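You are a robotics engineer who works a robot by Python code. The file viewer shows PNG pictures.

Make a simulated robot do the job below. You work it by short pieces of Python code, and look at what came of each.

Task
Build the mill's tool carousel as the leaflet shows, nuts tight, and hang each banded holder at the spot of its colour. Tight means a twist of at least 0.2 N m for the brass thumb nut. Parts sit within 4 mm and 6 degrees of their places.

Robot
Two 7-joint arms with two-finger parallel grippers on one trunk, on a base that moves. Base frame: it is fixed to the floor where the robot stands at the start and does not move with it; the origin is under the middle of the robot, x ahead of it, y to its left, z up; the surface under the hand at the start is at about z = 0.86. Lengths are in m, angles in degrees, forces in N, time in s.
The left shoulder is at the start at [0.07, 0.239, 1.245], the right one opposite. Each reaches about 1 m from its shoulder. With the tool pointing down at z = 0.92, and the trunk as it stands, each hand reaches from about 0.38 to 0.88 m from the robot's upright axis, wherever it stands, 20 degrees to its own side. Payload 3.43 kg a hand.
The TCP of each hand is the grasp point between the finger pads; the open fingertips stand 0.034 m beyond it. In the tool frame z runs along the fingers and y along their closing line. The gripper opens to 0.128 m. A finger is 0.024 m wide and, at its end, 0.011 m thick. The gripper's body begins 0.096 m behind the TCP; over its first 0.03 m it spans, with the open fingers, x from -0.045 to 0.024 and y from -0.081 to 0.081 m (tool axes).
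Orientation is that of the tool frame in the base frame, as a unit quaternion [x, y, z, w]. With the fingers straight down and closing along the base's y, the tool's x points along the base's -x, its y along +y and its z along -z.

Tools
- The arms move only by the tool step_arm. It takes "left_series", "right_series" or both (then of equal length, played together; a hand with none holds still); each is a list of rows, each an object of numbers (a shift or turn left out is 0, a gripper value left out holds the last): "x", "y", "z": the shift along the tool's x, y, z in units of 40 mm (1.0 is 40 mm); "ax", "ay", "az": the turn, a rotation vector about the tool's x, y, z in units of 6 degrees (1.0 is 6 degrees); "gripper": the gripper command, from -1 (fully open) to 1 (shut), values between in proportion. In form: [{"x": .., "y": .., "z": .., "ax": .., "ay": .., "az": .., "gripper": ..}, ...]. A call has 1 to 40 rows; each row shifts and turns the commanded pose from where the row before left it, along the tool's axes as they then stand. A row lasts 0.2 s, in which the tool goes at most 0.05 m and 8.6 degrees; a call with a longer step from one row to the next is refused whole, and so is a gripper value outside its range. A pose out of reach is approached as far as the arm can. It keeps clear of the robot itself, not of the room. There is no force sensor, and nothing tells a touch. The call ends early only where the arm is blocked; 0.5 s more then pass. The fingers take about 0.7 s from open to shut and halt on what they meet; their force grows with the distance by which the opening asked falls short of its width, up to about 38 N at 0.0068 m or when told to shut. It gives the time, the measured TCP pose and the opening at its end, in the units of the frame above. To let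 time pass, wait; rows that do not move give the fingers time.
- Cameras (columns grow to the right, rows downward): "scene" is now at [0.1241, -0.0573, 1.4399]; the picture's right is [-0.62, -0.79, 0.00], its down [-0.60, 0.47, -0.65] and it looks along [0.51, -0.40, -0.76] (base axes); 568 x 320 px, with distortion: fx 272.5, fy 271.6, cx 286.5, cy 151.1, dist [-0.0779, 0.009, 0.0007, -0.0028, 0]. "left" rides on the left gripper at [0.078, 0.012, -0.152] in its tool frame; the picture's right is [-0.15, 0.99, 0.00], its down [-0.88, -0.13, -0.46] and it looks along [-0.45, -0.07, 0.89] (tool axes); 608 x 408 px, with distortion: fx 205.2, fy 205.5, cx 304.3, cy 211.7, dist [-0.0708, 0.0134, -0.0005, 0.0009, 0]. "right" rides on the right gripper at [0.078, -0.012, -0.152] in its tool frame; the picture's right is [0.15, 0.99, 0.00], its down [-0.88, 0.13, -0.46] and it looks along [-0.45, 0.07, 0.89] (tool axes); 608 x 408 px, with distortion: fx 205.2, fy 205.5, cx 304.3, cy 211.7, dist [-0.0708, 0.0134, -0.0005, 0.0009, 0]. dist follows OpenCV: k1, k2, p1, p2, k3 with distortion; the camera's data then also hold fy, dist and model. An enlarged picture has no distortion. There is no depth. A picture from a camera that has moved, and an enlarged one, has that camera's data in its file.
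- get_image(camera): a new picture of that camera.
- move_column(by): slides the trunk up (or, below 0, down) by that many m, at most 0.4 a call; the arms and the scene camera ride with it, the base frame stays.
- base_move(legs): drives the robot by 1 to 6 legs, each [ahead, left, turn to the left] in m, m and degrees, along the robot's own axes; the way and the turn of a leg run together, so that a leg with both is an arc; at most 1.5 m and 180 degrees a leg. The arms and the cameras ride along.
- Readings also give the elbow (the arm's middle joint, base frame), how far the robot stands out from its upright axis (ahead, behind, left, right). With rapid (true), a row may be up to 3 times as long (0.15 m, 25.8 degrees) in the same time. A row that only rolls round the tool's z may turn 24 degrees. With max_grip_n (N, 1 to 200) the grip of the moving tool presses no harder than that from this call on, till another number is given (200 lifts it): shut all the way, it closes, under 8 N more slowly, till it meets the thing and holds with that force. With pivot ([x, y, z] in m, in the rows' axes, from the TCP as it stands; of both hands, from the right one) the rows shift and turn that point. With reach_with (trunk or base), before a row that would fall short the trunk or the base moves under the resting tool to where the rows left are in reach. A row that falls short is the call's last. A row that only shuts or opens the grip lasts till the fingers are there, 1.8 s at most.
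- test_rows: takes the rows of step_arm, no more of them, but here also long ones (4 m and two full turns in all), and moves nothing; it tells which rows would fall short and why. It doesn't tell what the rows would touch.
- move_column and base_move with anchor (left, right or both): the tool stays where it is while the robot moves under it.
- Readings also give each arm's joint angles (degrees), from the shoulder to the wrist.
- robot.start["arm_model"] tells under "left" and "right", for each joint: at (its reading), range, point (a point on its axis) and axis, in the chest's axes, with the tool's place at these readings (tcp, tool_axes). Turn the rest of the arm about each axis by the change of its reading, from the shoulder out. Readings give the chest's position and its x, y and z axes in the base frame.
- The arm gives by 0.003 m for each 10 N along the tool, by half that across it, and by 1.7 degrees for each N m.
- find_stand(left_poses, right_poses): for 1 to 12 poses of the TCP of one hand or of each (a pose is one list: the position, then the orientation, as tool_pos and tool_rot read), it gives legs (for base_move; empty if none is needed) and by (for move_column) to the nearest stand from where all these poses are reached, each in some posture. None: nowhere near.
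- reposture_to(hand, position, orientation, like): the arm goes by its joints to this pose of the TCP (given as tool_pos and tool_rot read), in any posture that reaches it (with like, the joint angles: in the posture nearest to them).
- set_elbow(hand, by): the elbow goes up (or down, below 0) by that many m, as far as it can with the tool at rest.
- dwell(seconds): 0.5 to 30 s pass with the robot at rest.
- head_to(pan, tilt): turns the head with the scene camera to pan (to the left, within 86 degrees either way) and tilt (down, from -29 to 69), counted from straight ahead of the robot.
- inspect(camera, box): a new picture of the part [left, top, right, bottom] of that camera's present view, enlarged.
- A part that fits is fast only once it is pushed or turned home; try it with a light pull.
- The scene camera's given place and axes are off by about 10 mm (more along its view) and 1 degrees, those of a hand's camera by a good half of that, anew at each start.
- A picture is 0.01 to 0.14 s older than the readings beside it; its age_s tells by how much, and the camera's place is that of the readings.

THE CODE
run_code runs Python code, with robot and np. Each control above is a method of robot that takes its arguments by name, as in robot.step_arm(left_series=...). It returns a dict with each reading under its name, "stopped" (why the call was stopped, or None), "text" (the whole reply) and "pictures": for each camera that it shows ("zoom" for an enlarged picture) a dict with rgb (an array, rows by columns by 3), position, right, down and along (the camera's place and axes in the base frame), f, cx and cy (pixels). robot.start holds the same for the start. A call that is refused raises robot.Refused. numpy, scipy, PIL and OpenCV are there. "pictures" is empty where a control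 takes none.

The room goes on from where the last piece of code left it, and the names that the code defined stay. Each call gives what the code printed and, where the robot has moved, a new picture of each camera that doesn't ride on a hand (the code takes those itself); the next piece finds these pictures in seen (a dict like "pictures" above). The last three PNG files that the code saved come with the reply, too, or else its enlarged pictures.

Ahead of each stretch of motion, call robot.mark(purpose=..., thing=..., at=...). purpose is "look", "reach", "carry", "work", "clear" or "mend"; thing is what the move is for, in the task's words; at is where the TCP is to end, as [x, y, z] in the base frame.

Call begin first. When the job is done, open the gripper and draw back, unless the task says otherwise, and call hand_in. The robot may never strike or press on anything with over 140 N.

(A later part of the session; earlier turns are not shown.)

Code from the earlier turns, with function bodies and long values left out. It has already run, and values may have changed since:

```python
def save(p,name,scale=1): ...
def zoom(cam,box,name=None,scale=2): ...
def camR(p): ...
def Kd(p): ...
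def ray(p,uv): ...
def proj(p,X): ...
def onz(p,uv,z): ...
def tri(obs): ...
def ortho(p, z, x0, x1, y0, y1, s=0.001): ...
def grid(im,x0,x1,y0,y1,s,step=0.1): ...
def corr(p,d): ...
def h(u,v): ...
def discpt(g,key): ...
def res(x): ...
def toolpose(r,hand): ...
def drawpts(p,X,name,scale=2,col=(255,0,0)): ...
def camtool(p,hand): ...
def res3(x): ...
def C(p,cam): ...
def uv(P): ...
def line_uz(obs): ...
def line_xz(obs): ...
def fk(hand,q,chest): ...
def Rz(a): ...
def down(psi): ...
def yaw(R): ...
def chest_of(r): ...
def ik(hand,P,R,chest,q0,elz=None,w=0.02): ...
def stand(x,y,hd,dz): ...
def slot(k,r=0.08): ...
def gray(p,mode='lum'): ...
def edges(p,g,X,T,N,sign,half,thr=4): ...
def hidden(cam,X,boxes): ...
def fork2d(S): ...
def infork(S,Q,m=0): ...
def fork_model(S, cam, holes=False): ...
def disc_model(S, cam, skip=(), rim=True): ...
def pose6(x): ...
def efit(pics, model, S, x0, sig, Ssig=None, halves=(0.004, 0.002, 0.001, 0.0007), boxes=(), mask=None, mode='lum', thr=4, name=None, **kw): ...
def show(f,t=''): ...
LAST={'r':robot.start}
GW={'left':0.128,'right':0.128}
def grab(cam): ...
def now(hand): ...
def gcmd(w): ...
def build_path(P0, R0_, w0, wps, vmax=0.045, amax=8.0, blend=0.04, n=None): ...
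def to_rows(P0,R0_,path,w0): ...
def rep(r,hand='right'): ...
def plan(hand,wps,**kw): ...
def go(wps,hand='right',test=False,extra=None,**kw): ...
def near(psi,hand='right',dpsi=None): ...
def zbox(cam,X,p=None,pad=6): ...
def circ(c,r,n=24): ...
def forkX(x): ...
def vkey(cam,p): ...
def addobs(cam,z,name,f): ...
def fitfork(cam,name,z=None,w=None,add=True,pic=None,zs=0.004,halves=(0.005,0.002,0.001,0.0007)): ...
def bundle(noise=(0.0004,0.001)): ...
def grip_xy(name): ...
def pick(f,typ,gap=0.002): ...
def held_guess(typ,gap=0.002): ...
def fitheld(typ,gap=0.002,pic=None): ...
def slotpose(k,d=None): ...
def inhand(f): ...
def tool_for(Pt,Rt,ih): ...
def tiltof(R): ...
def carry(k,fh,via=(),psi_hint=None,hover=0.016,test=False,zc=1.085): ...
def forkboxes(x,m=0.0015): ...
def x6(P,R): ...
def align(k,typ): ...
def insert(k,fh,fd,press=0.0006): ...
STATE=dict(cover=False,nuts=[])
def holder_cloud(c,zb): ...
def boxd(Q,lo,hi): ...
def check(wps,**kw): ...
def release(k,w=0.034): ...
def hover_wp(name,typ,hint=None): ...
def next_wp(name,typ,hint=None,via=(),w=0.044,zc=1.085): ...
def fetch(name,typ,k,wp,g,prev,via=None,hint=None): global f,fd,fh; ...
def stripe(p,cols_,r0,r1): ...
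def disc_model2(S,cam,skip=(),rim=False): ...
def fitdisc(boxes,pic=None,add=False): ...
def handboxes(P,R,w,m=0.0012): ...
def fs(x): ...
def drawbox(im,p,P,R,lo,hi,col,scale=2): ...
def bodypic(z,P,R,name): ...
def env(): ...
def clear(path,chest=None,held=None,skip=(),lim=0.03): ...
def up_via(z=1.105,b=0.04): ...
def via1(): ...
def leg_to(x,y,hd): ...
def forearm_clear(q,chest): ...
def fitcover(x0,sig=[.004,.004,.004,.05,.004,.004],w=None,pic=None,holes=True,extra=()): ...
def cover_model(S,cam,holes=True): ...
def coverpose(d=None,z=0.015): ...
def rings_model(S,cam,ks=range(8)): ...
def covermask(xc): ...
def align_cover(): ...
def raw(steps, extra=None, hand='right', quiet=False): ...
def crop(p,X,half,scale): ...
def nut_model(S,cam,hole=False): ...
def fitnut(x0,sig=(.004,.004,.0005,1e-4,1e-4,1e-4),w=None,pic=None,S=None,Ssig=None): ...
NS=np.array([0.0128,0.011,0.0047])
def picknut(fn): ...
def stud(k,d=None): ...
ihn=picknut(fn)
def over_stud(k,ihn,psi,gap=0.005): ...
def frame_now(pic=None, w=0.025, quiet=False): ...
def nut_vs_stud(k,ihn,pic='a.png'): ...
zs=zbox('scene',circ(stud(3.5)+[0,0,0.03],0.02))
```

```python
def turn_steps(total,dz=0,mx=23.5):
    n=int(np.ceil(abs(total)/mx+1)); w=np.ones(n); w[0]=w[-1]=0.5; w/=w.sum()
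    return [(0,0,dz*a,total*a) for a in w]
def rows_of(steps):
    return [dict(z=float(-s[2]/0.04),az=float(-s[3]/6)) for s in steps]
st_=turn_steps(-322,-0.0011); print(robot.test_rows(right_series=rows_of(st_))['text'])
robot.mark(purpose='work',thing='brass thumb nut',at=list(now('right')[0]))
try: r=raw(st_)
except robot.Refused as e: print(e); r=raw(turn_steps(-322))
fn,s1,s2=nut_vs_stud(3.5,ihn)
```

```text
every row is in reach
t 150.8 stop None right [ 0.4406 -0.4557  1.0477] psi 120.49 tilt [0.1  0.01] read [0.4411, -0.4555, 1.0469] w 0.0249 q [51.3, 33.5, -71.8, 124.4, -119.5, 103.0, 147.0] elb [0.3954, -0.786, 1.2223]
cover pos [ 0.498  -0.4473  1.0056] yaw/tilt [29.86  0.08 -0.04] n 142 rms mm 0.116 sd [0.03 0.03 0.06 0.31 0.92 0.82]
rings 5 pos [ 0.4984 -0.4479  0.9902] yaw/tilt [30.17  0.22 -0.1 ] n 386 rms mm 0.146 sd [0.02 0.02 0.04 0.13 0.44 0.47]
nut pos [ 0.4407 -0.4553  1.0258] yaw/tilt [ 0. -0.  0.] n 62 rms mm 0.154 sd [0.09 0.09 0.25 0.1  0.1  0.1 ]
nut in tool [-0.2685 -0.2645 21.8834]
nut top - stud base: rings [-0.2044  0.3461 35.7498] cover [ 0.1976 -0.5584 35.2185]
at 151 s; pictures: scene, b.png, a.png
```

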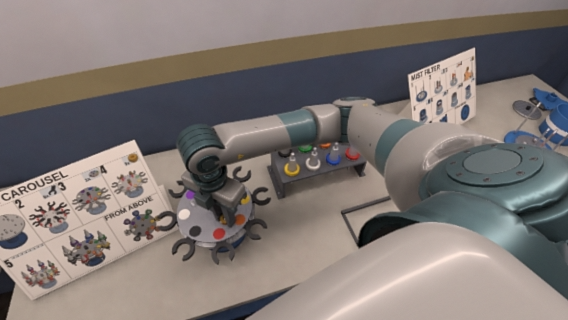

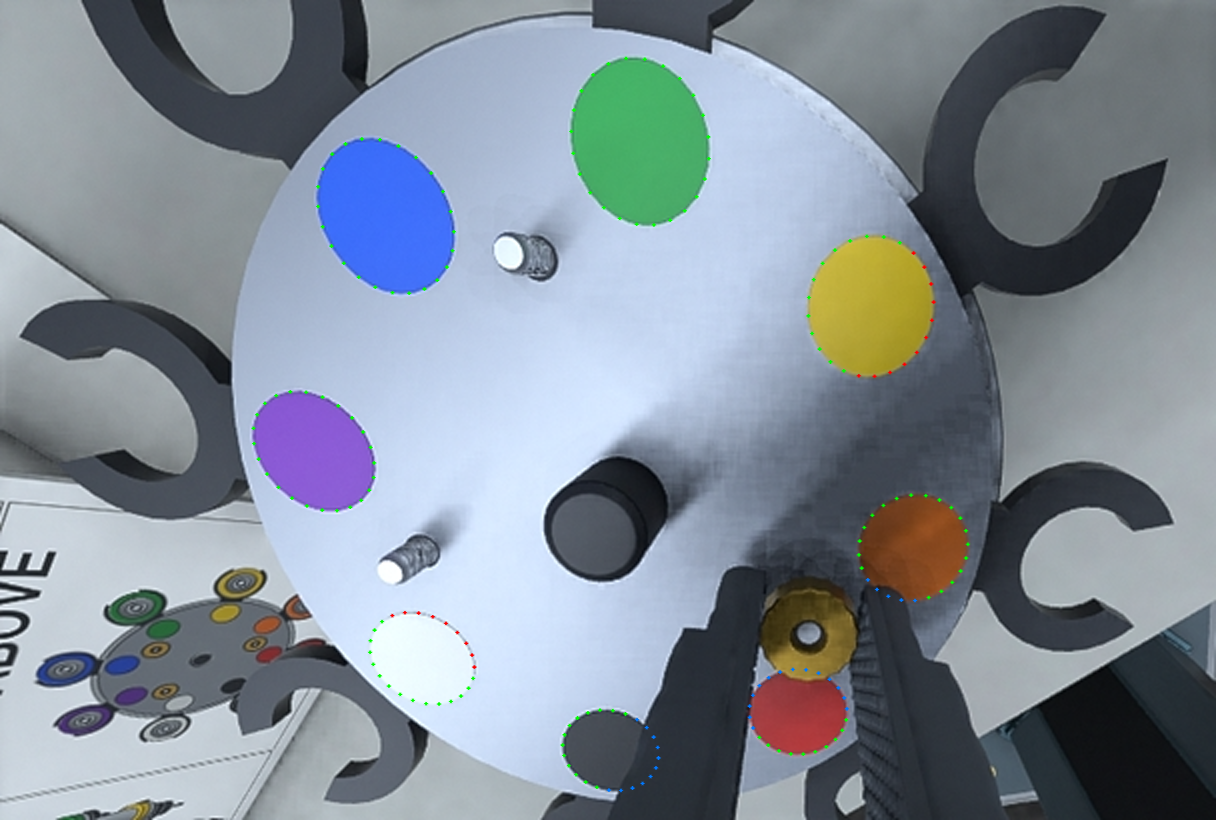

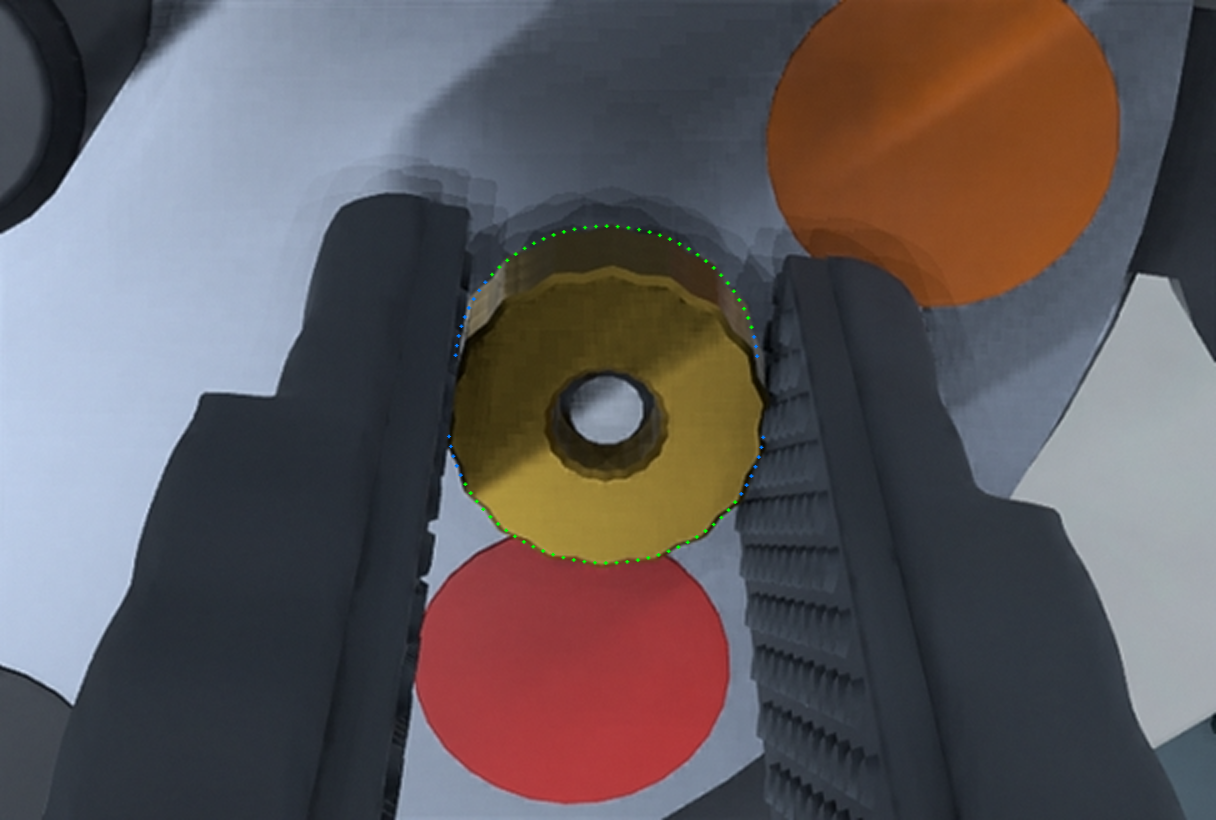

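```python
def lobes(z,x):
    # phase of the 18 lobes of the nut's top face, in the tool's axes (deg, mod 20)
    p=C(z,'right'); P,R=camtool(z,'right'); g=gray(p,'yel'); g2=gray(p,'lum'); a=np.radians(np.r_[np.arange(130,231,1.0)])
    N=np.c_[np.cos(a),np.sin(a),0*a]@R.T; T=np.c_[-np.sin(a),np.cos(a),0*a]@R.T; X=x[:3]+N*0.0127
    m,n,ok,b=edges(p,g,X,T,N,1,5,1.5); off=((m-proj(p,X))*n).sum(1)
    A=np.c_[np.cos(18*a),np.sin(18*a),np.ones(len(a)),np.cos(a),np.sin(a)]; c=np.linalg.lstsq(A[ok],off[ok],rcond=None)[0]
    return np.degrees(np.arctan2(c[1],c[0]))/18%20,np.hypot(c[0],c[1])
def nut_state(k,pic='a.png'):
    fc,fd=frame_now(quiet=True); P,R=now('right'); z=zbox('right',circ(P+R@ihn,0.02))
    x0=np.r_[P+R@ihn,0,0,0]; bx=handboxes(P,R,0.025)
    fn=efit([C(z,'right')],nut_model,NS,x0,[.002,.002,.0003,1e-4,1e-4,1e-4],boxes=bx,mode='yel',halves=(0.003,0.0015,0.001),thr=2,name=pic)
    # height: where the ray to the nut's top meets the stud's axis
    s1=stud(k,fd['x']); cam=C(z,'right')['position']; v=fn['x'][:3]-cam; t=((s1-cam)[:2]@v[:2])/(v[:2]@v[:2])
    print('  top over disc: in-hand z %.2f / %.2f, by axis %.2f'%((fn['x'][2]-s1[2])*1e3,(fn['x'][2]-stud(k,fc['x'])[2]+0.015)*1e3,(cam[2]+t*v[2]-s1[2])*1e3),'off',((fn['x'][:2]-s1[:2])*1e3).round(2),'in tool',((fn['x'][:3]-P)@R*1e3).round(2),'lobes %.1f (%.2f)'%lobes(z,fn['x']))
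    return fn,s1
def stroke(back=322,fwd=322,up=0.0,dxy=(0,0)):
    P,R=now('right'); Rd=down(yaw(R)); rows=[dict(gripper=gcmd(0.033))]+rows_of(turn_steps(back,up))
    d=Rd.T@np.r_[dxy,0]/0.04; rows[1].update(x=float(d[0]),y=float(d[1]))
    rows+=[dict(gripper=1.0)]+rows_of(turn_steps(-fwd,-0.00125*fwd/360))
    r=robot.step_arm(right_series=rows); rep(r)
    if r['stopped']: print(r['text'])
    return r
nut_state(3.5)
r=stroke(up=0.001); assert not r['stopped']; nut_state(3.5)
r=stroke(); assert not r['stopped']; nut_state(3.5)
```

```text
top over disc: in-hand z 35.75 / 35.22, by axis 36.66 off [-0.21  0.35] in tool [-0.27 -0.26 21.88] lobes 13.3 (0.97)
t 158.7 stop None right [ 0.4405 -0.4555  1.0455] psi 119.93 tilt [0.08 0.15] read [0.4416, -0.4562, 1.0468] w 0.025 q [51.3, 33.6, -72.2, 124.3, -119.7, 102.6, 147.6] elb [0.393, -0.7902, 1.225]
  top over disc: in-hand z 34.29 / 33.81, by axis 35.56 off [-0.32  0.46] in tool [-0.63 -0.21 21.77] lobes 15.0 (1.05)
t 166.5 stop None right [ 0.4402 -0.4561  1.0438] psi 119.79 tilt [ 0.23 -0.  ] read [0.4413, -0.4565, 1.0445] w 0.0249 q [51.2, 33.7, -72.2, 124.4, -119.9, 102.3, 147.7] elb [0.3906, -0.7888, 1.2262]
  top over disc: in-hand z 32.99 / 32.54, by axis 34.45 off [-0.37  0.54] in tool [-0.99 -0.2  21.64] lobes 17.7 (0.89)
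at 167 s; pictures: scene, a.png
```

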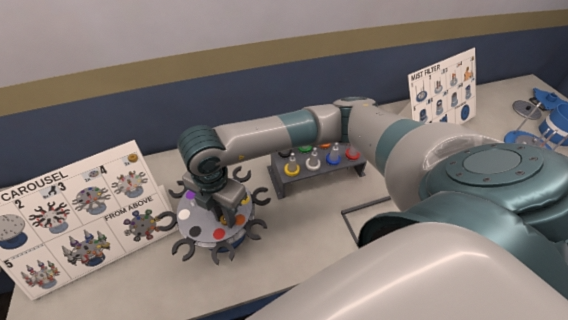

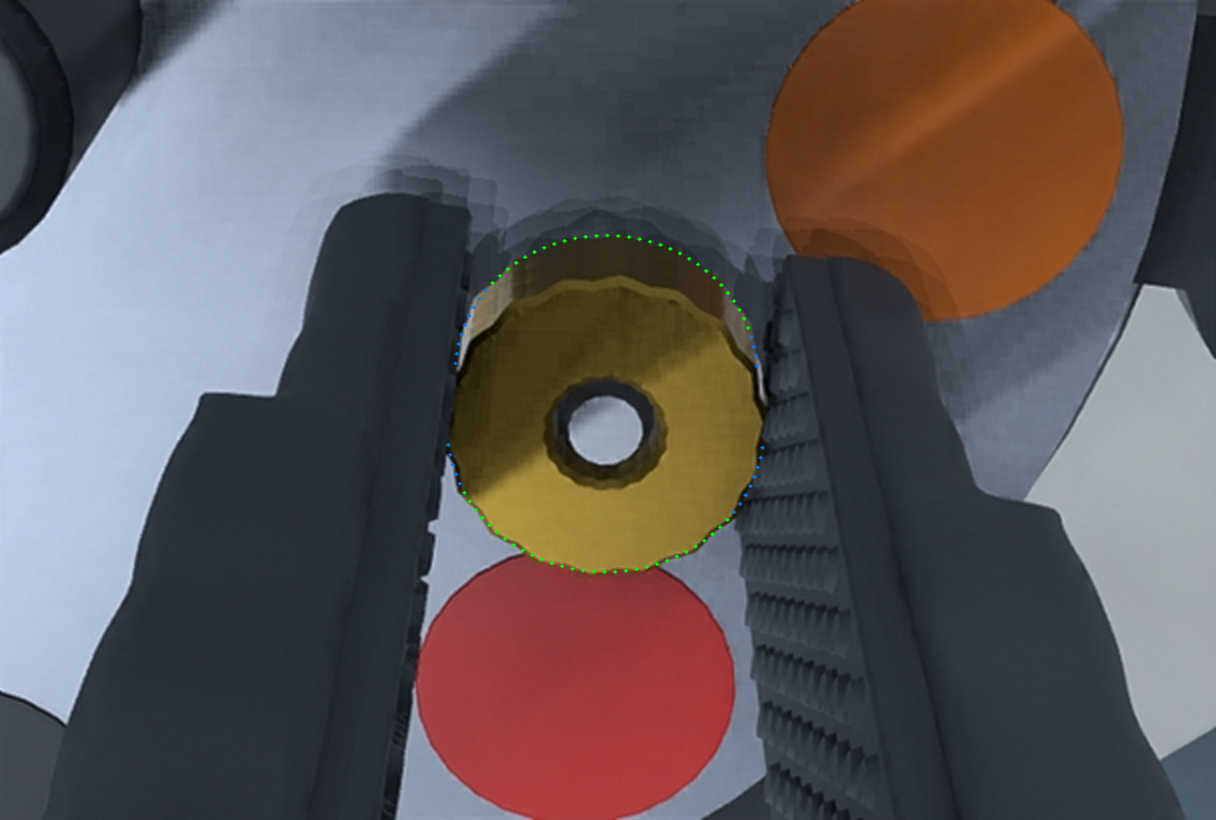

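```python
r=stroke(up=0.0004); assert not r['stopped']; nut_state(3.5)
r=stroke(); nut_state(3.5)
```

```text
t 174.4 stop None right [ 0.442  -0.4552  1.0427] psi 120.14 tilt [0.12 0.12] read [0.4414, -0.4562, 1.0424] w 0.0249 q [50.9, 33.5, -71.9, 124.2, -120.1, 102.6, 147.1] elb [0.3947, -0.7896, 1.222]
  top over disc: in-hand z 31.87 / 31.37, by axis 33.50 off [-0.39  0.61] in tool [-0.98 -0.18 21.54] lobes 19.8 (0.96)
t 182.3 stop None right [ 0.4407 -0.4558  1.0415] psi 119.97 tilt [ 0.11 -0.08] read [0.4411, -0.4566, 1.0413] w 0.0243 q [51.2, 33.8, -72.4, 124.1, -120.0, 102.0, 147.3] elb [0.3946, -0.7896, 1.2243]
  top over disc: in-hand z 30.85 / 30.38, by axis 32.79 off [-0.43  0.77] in tool [-1.67 -0.23 21.5 ] lobes 7.1 (1.27)
at 182 s; pictures: scene, a.png
```

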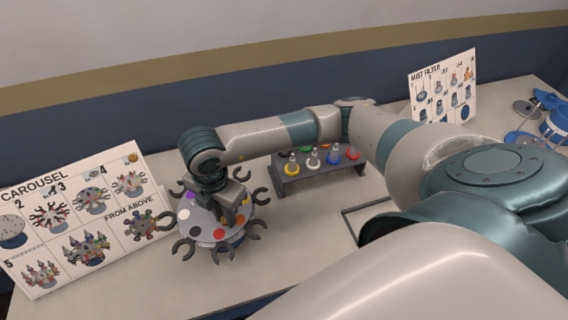

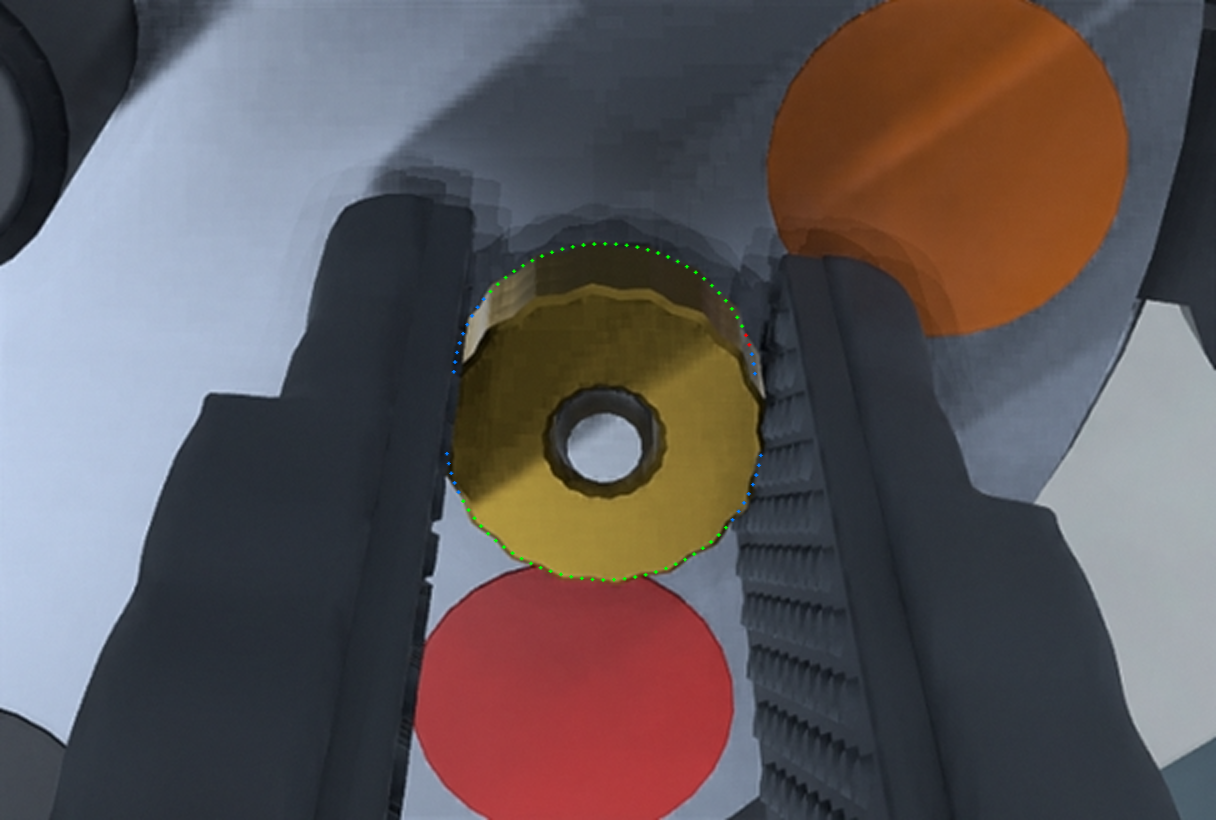

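```python
r=raw([(0,0,0,-7),(0,0,0,-7)]); print(r['right_tool_rot']); nut_state(3.5)
zs=zbox('scene',circ(stud(3.5)+[0,0,0.03],0.02)); save(zs,'c.png',2)
```

```text
t 183.3 stop None right [ 0.4404 -0.4548  1.0416] psi 107.14 tilt [ 0.1  -0.04] read [0.4403, -0.4549, 1.0424] w 0.0244 q [49.2, 33.0, -70.0, 124.2, -121.0, 104.0, 159.3] elb [0.3866, -0.7838, 1.214]
[0.804, -0.594, 0.0, -0.001]
  top over disc: in-hand z 31.04 / 30.41, by axis 32.89 off [-0.38  0.72] in tool [-0.08 -0.17 21.45] lobes 14.2 (1.09)
at 183 s; pictures: scene, a.png, c.png
```

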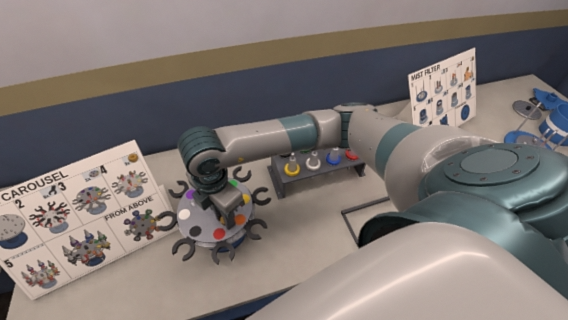

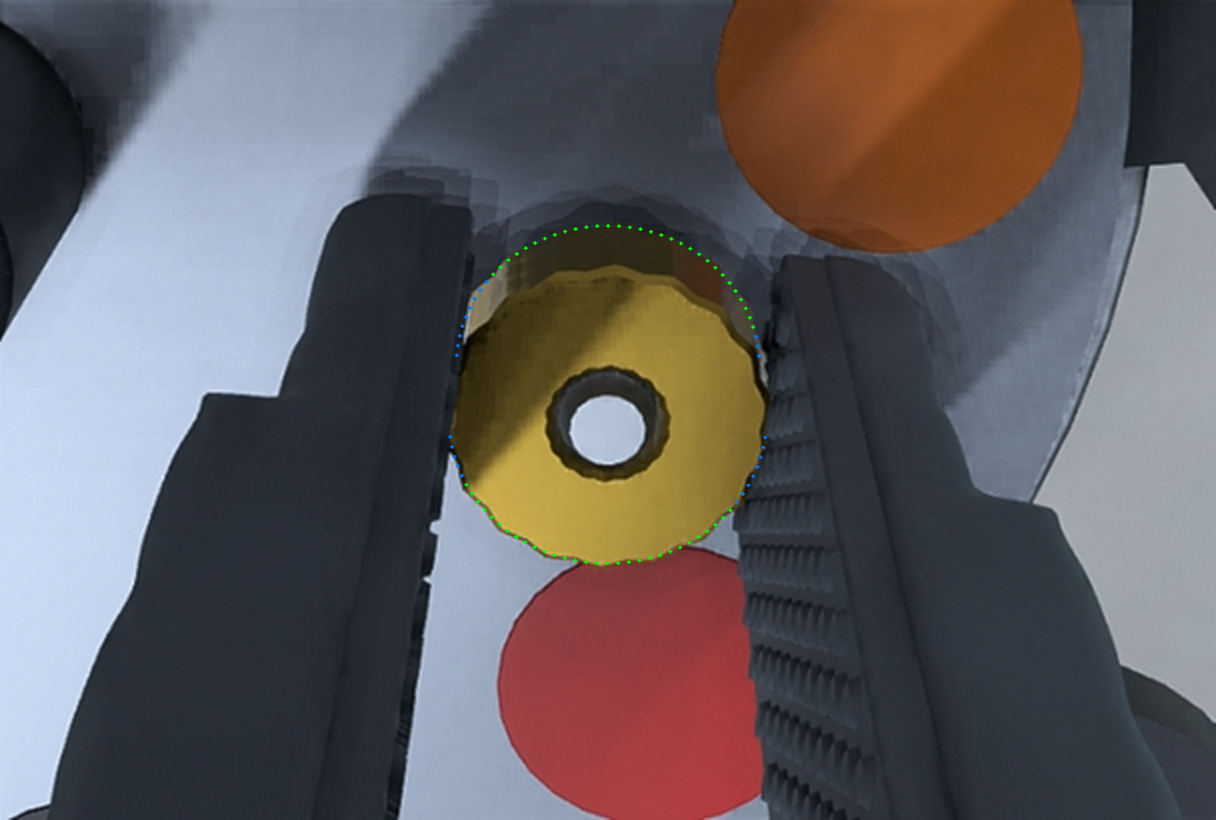

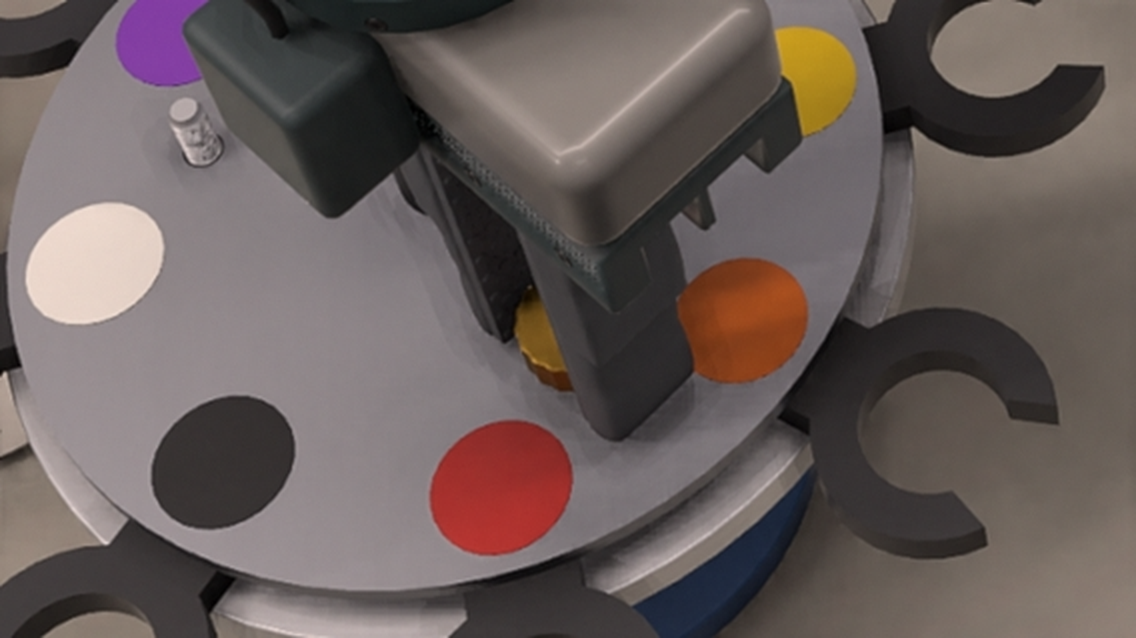

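```python
STATE['nuts'].append(3.5)
_env2=env
def env():
    E=_env2()
    if STATE['nuts']: E['nuts']=np.vstack([circ(stud(k)+[0,0,0.032],0.013,12) for k in STATE['nuts']])
    return E
def letgo(thing,w):
    robot.mark(purpose='clear',thing=thing,at=list(now('right')[0]+[0,0,0.06]))
    r=robot.step_arm(right_series=[dict(gripper=gcmd(w))]); GW['right']=w; LAST['r']=r; print('width',r['right_gripper_width'])
letgo('brass thumb nut',0.036)
n3=np.array([0.6277,-0.9912,0.876,0,0,0]); P,R=now('right'); p0=yaw(R)
wp=[dict(p=[P[0],P[1],1.11],v=0.03,b=0.025,psi=p0+10),dict(p=[n3[0],n3[1]+0.005,1.115],psi=p0+140,b=0.035,tilt=[0,0,0],w=0.046),dict(p=[n3[0],n3[1],0.94],psi=p0+150)]
check(wp); clear(np.array([np.r_[n3[:2],z,p0+150,0,0,0,0.046] for z in(0.94,0.897)]))
print(robot.test_rows(right_series=plan('right',wp+[dict(p=[n3[0],n3[1],0.895])])[0])['text'])
```

```text
width 0.0367
shoulder-wrist 0.405..0.729 {('finger', 'nuts'): (5, (0.441, -0.456, 1.053)), ('finger', 'studs'): (14, (0.441, -0.456, 1.053)), ('finger', 'knob'): (18, (0.441, -0.456, 1.068)), ('finger', 'forks'): (19, (0.441, -0.456, 1.053)), ('finger', 'rack'): (25, (0.628, -0.991, 0.94)), ('finger', 'disc'): (29, (0.441, -0.456, 1.053)), ('body', 'rack_purple'): (30, (0.628, -0.991, 0.94))}
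24 rows: every row is in reach
shoulder-wrist 0.729..0.746 {('body', 'rack_purple'): (23, (0.628, -0.991, 0.897)), ('finger', 'rack'): (25, (0.628, -0.991, 0.94))}
every row is in reach
at 184 s; pictures: scene
```

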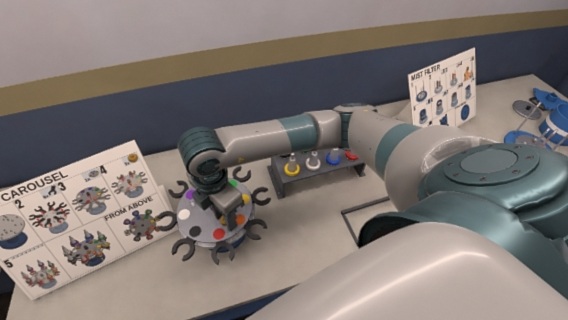

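```python
robot.mark(purpose='reach',thing='brass thumb nut',at=[n3[0],n3[1],0.898]); r=go(wp); assert not r['stopped']
z=zbox('scene',circ([0.498,-0.448,1.0],0.11)); save(z,'b.png',2)
fn=fitnut(n3); assert fn['n']>50
ihn=picknut(fn); assert 0.022<LAST['r']['right_gripper_width']<0.028
P,R=now('right'); T=over_stud(6.5,ihn,35); p0=yaw(R)
wp=[dict(p=[P[0],P[1]+0.003,1.12],psi=p0+10,v=0.04,b=0.035),dict(p=[T[0],T[1],1.11],psi=33,b=0.025,tilt=[0,0,0]),dict(p=T,psi=35,v=0.015)]
check(wp,held=([-0.013,-0.013,0.02],[0.013,0.013,0.038]))
```

```text
t 190.3 stop None right [ 0.6264 -0.9916  0.9376] psi -104.18 tilt [0.24 0.12] read [0.6279, -0.9904, 0.9377] w 0.0453 q [53.9, 57.8, -73.3, 49.1, -94.5, 67.1, -81.3] elb [0.3236, -0.9306, 1.3116]
nut pos [ 0.6272 -0.9913  0.876 ] yaw/tilt [-0.  0. -0.] n 79 rms mm 0.132 sd [0.04 0.12 0.33 0.1  0.1  0.1 ]
t 192.4 stop None right [ 0.6312 -0.9918  0.8964] psi -103.80 tilt [0.02 0.13] read [0.6295, -0.9898, 0.8972] w 0.0244 q [51.8, 53.1, -72.9, 40.6, -93.6, 63.9, -86.1] elb [0.3335, -0.9083, 1.2857]
nut pos [ 0.6308 -0.9923  0.8756] yaw/tilt [ 0. -0.  0.] n 60 rms mm 0.140 sd [0.06 0.14 0.32 0.1  0.1  0.1 ]
nut in tool [-0.6143 -0.2269 20.8168]
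shoulder-wrist 0.490..0.742 {('held', 'studs'): (3, (0.544, -0.483, 1.065)), ('finger', 'studs'): (9, (0.544, -0.483, 1.065)), ('finger', 'knob'): (25, (0.544, -0.483, 1.069)), ('held', 'forks'): (27, (0.544, -0.483, 1.065)), ('body', 'rack_purple'): (30, (0.631, -0.992, 0.912))}
25 rows: every row is in reach
at 192 s; pictures: scene, b.png, a.png
```

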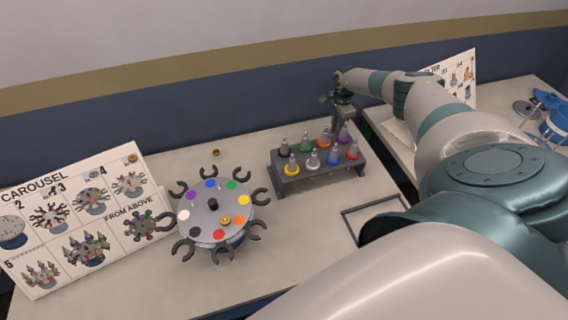

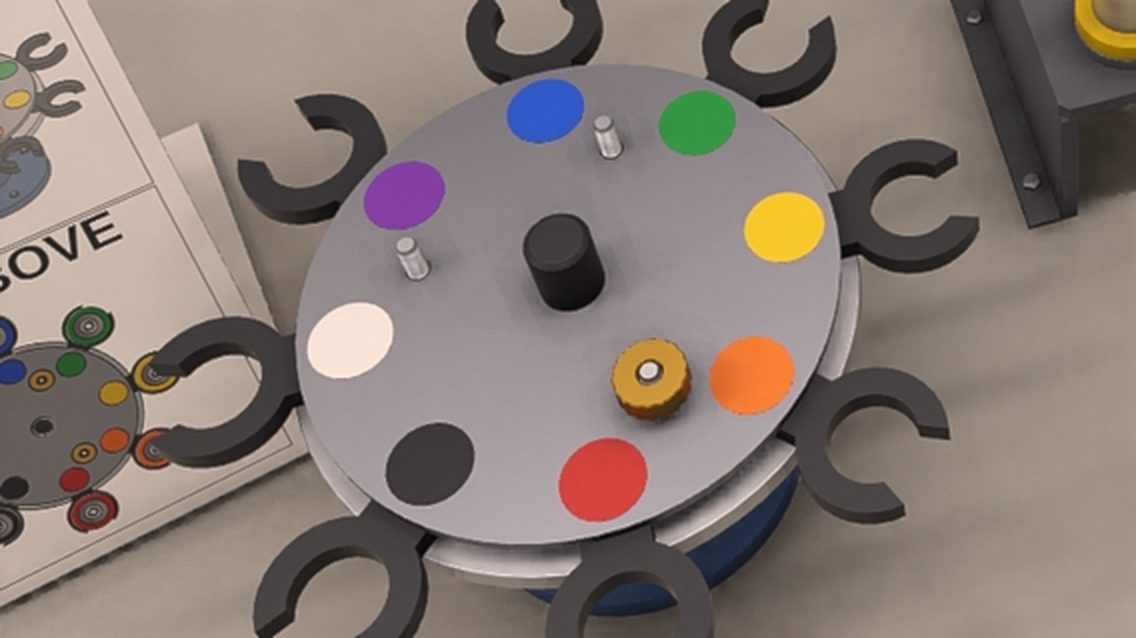

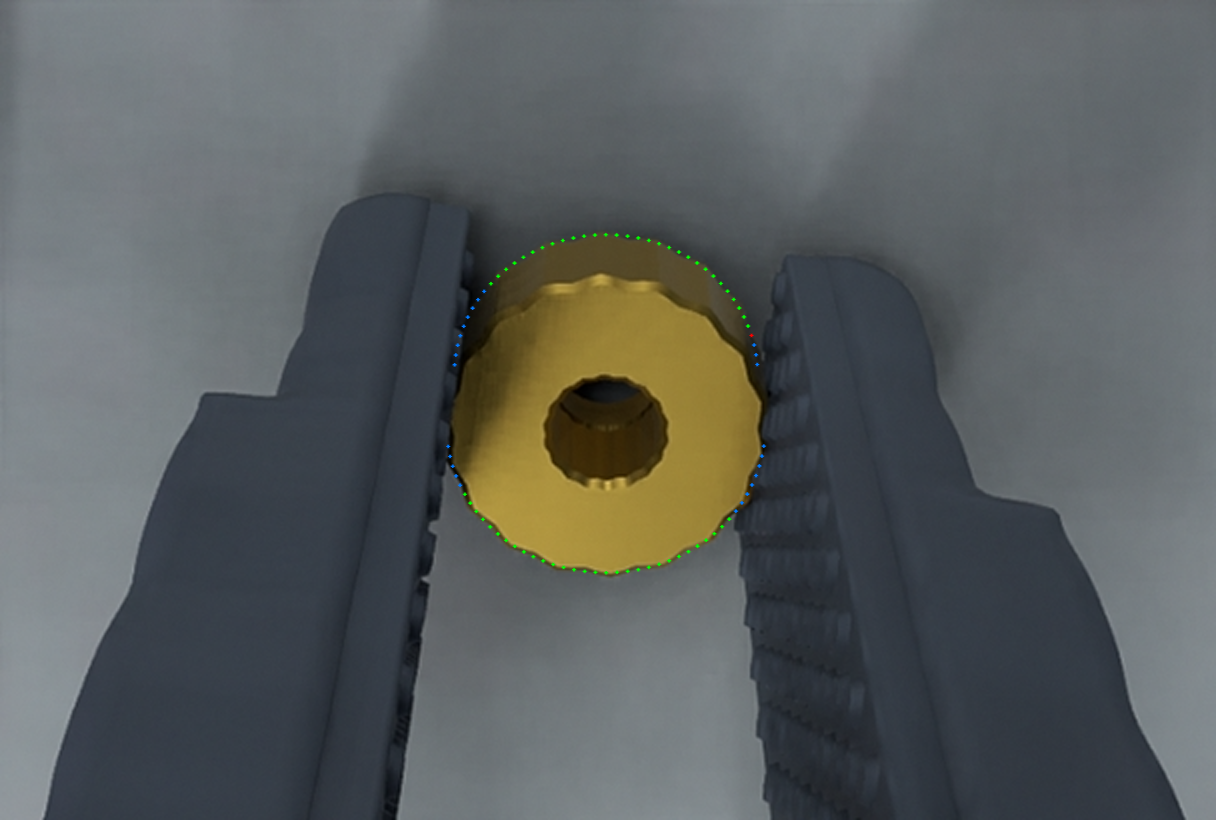

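```python
robot.mark(purpose='carry',thing='brass thumb nut',at=list(T)); r=go(wp); assert not r['stopped']
fn,s1,s2=nut_vs_stud(6.5,ihn)
```

```text
t 198.7 stop None right [ 0.5428 -0.4816  1.0644] psi 34.81 tilt [0.2 0. ] read [0.542, -0.4819, 1.0671] w 0.0244 q [69.0, 36.9, -85.0, 110.1, -108.6, 88.5, -136.9] elb [0.4379, -0.8068, 1.3252]
cover pos [ 0.4984 -0.4484  1.0044] yaw/tilt [29.83  0.09 -0.13] n 143 rms mm 0.118 sd [0.02 0.03 0.07 0.3  0.8  0.99]
rings 7 pos [ 0.4989 -0.4487  0.989 ] yaw/tilt [30.08  0.31 -0.12] n 436 rms mm 0.159 sd [0.02 0.02 0.04 0.13 0.36 0.54]
nut pos [ 0.5436 -0.4815  1.0435] yaw/tilt [-0.  0.  0.] n 62 rms mm 0.135 sd [0.09 0.09 0.24 0.1  0.1  0.1 ]
nut in tool [-0.6703 -0.2921 20.8847]
nut top - stud base: rings [-1.4258  2.4169 54.5446] cover [-0.7689  2.3338 54.0216]
at 199 s; pictures: scene, b.png, a.png
```

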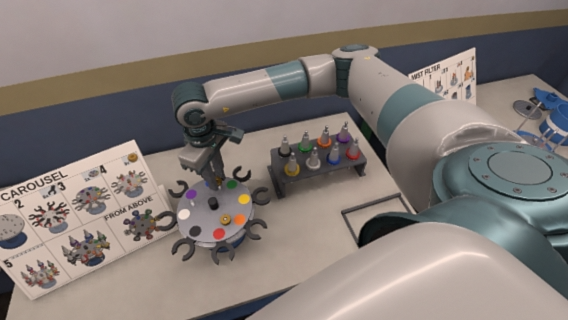

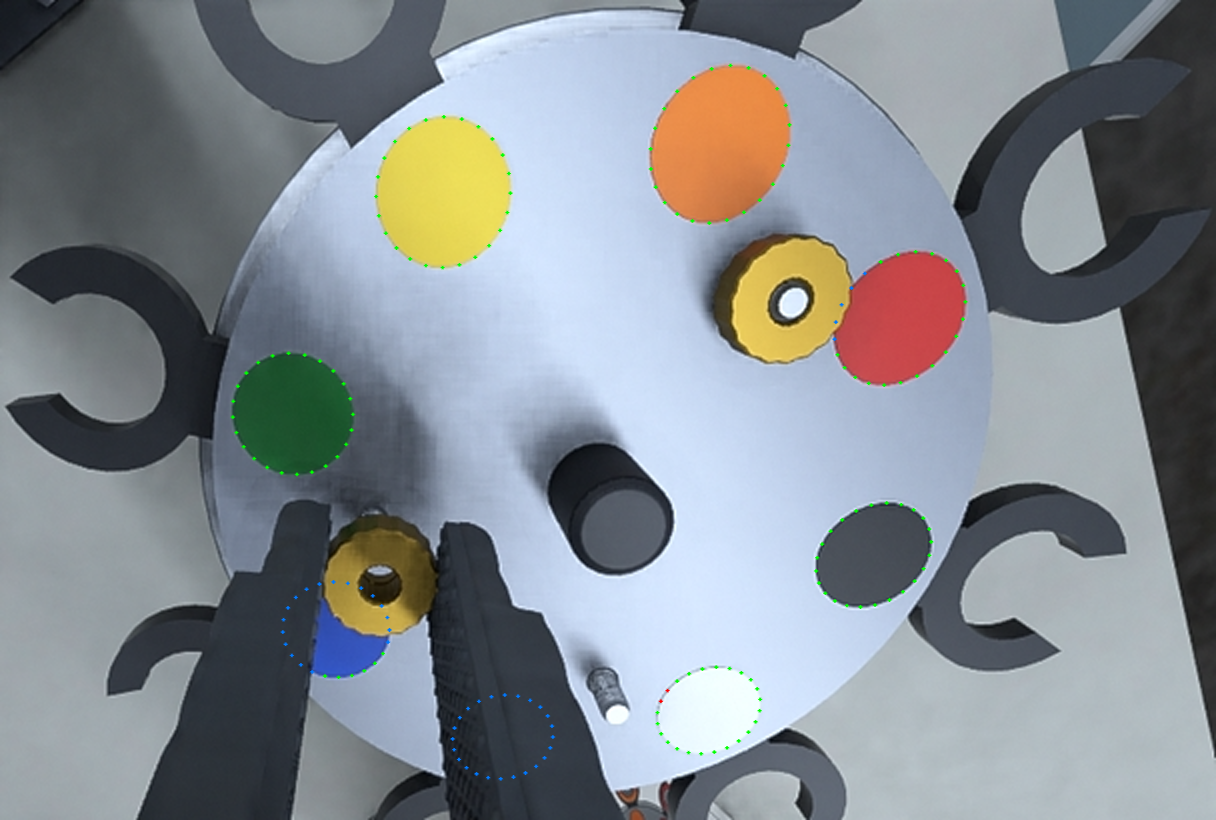

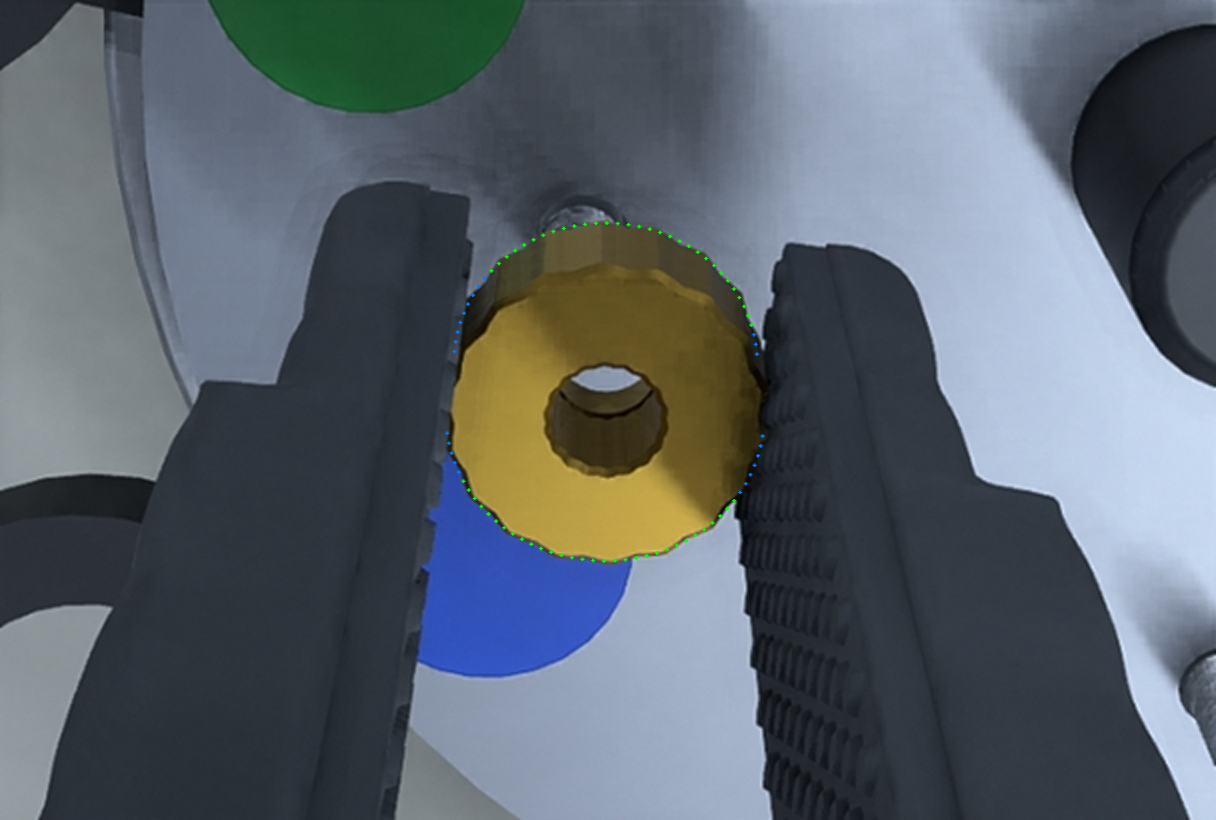

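```python
def enter(k,fn,s1,wind):
    P,R=now('right'); off=fn['x'][:3]-s1; ih=(fn['x'][:3]-P)@R
    d=-off[:2]-((Rz(wind)@R@ih)-R@ih)[:2]; H=off[2]; n=max(3,int(np.ceil(abs(wind)/8)))
    st=[(d[0]/n,d[1]/n,-(H-0.0515)/n,wind/n)]*n+[(0,0,-0.002,0),(0,0,-0.0025,0),(0,0,-0.002,0)]
    r=raw(st); assert not r['stopped']
    return nut_vs_stud(k,ih)
fn,s1,s2=enter(6.5,fn,s1,24)
```

```text
t 200.3 stop None right [ 0.5433 -0.4839  1.0562] psi 58.69 tilt [0.16 0.11] read [0.5445, -0.4831, 1.0569] w 0.0244 q [70.2, 37.1, -87.8, 109.3, -108.3, 86.0, -161.0] elb [0.4368, -0.8069, 1.3293]
cover pos [ 0.4975 -0.4477  1.0049] yaw/tilt [29.89  0.2  -0.18] n 138 rms mm 0.088 sd [0.03 0.03 0.07 0.31 0.83 0.8 ]
rings 6 pos [ 0.4979 -0.4479  0.9896] yaw/tilt [30.14  0.39 -0.25] n 396 rms mm 0.157 sd [0.02 0.02 0.04 0.15 0.42 0.43]
nut pos [ 0.5439 -0.4835  1.0353] yaw/tilt [-0. -0.  0.] n 61 rms mm 0.132 sd [0.07 0.11 0.24 0.1  0.1  0.1 ]
nut in tool [-0.6803 -0.1814 20.923 ]
nut top - stud base: rings [-0.1322 -0.3385 45.6965] cover [ 0.4275 -0.3784 45.3261]
at 200 s; pictures: scene, b.png, a.png
```

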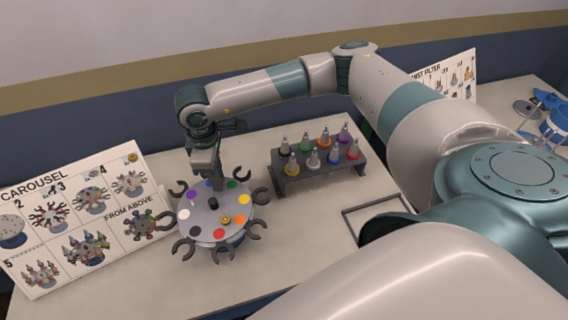

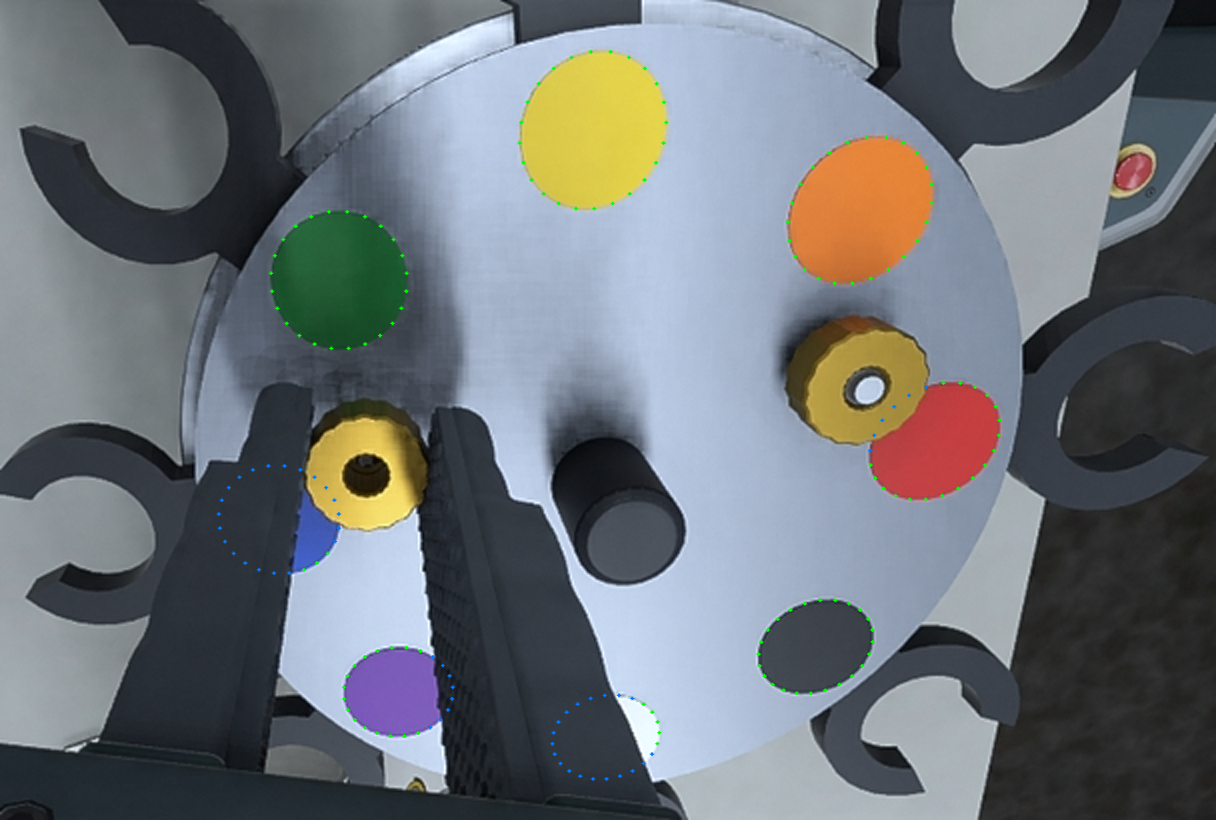

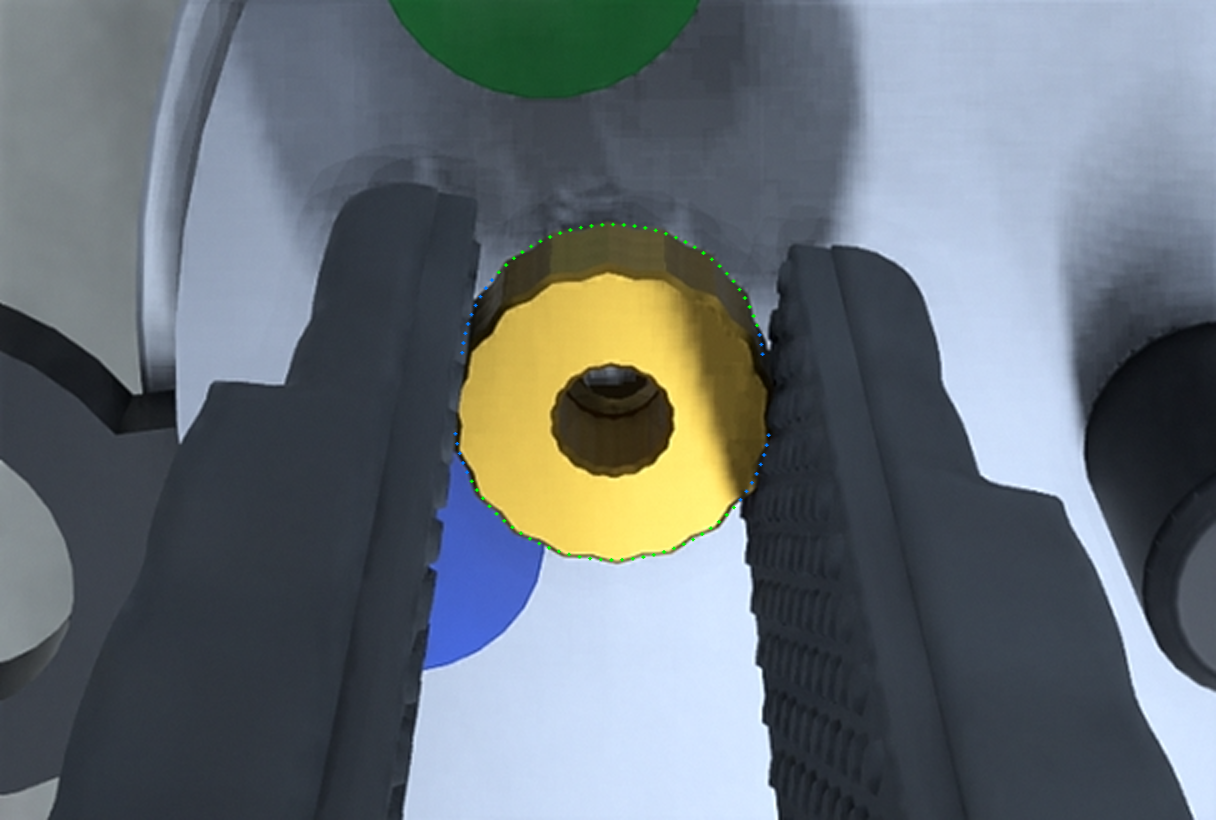

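```python
def to_thread(k,fn,s1,fwd=315):
    off=fn['x'][:3]-s1; dz=-(off[2]-0.0351)
    r=raw([(-off[0]*0.3,-off[1]*0.3,dz*0.2,0),(0,0,dz*0.3,0),(0,0,dz*0.3,0),(0,0,dz*0.2,0)]); assert not r['stopped']
    fn,s1=nut_state(k); assert fn['x'][2]-s1[2]<0.0378
    robot.mark(purpose='work',thing='brass thumb nut',at=list(now('right')[0]))
    r=raw(turn_steps(-fwd,-0.0011)); assert not r['stopped']; return nut_state(k)
fn,s1=to_thread(6.5,fn,s1)
```

```text
t 201.4 stop None right [ 0.5438 -0.4828  1.048 ] psi 58.70 tilt [0.01 0.2 ] read [0.5445, -0.4834, 1.0471] w 0.0244 q [69.5, 36.9, -88.2, 108.5, -109.0, 85.3, -161.3] elb [0.4367, -0.806, 1.3249]
  top over disc: in-hand z 36.95 / 36.64, by axis 37.42 off [-0.04  0.24] in tool [-0.61 -0.28 20.94] lobes 9.6 (1.05)
t 205.0 stop None right [ 0.5443 -0.4822  1.0462] psi 104.02 tilt [0.04 0.04] read [0.5452, -0.4842, 1.0472] w 0.0244 q [40.5, 26.4, -46.2, 108.3, -129.8, 114.0, 136.8] elb [0.3681, -0.7502, 1.1646]
  top over disc: in-hand z 35.82 / 35.53, by axis 36.53 off [0.01 0.35] in tool [-0.66 -0.27 20.97] lobes 9.9 (1.05)
at 205 s; pictures: scene, a.png
```

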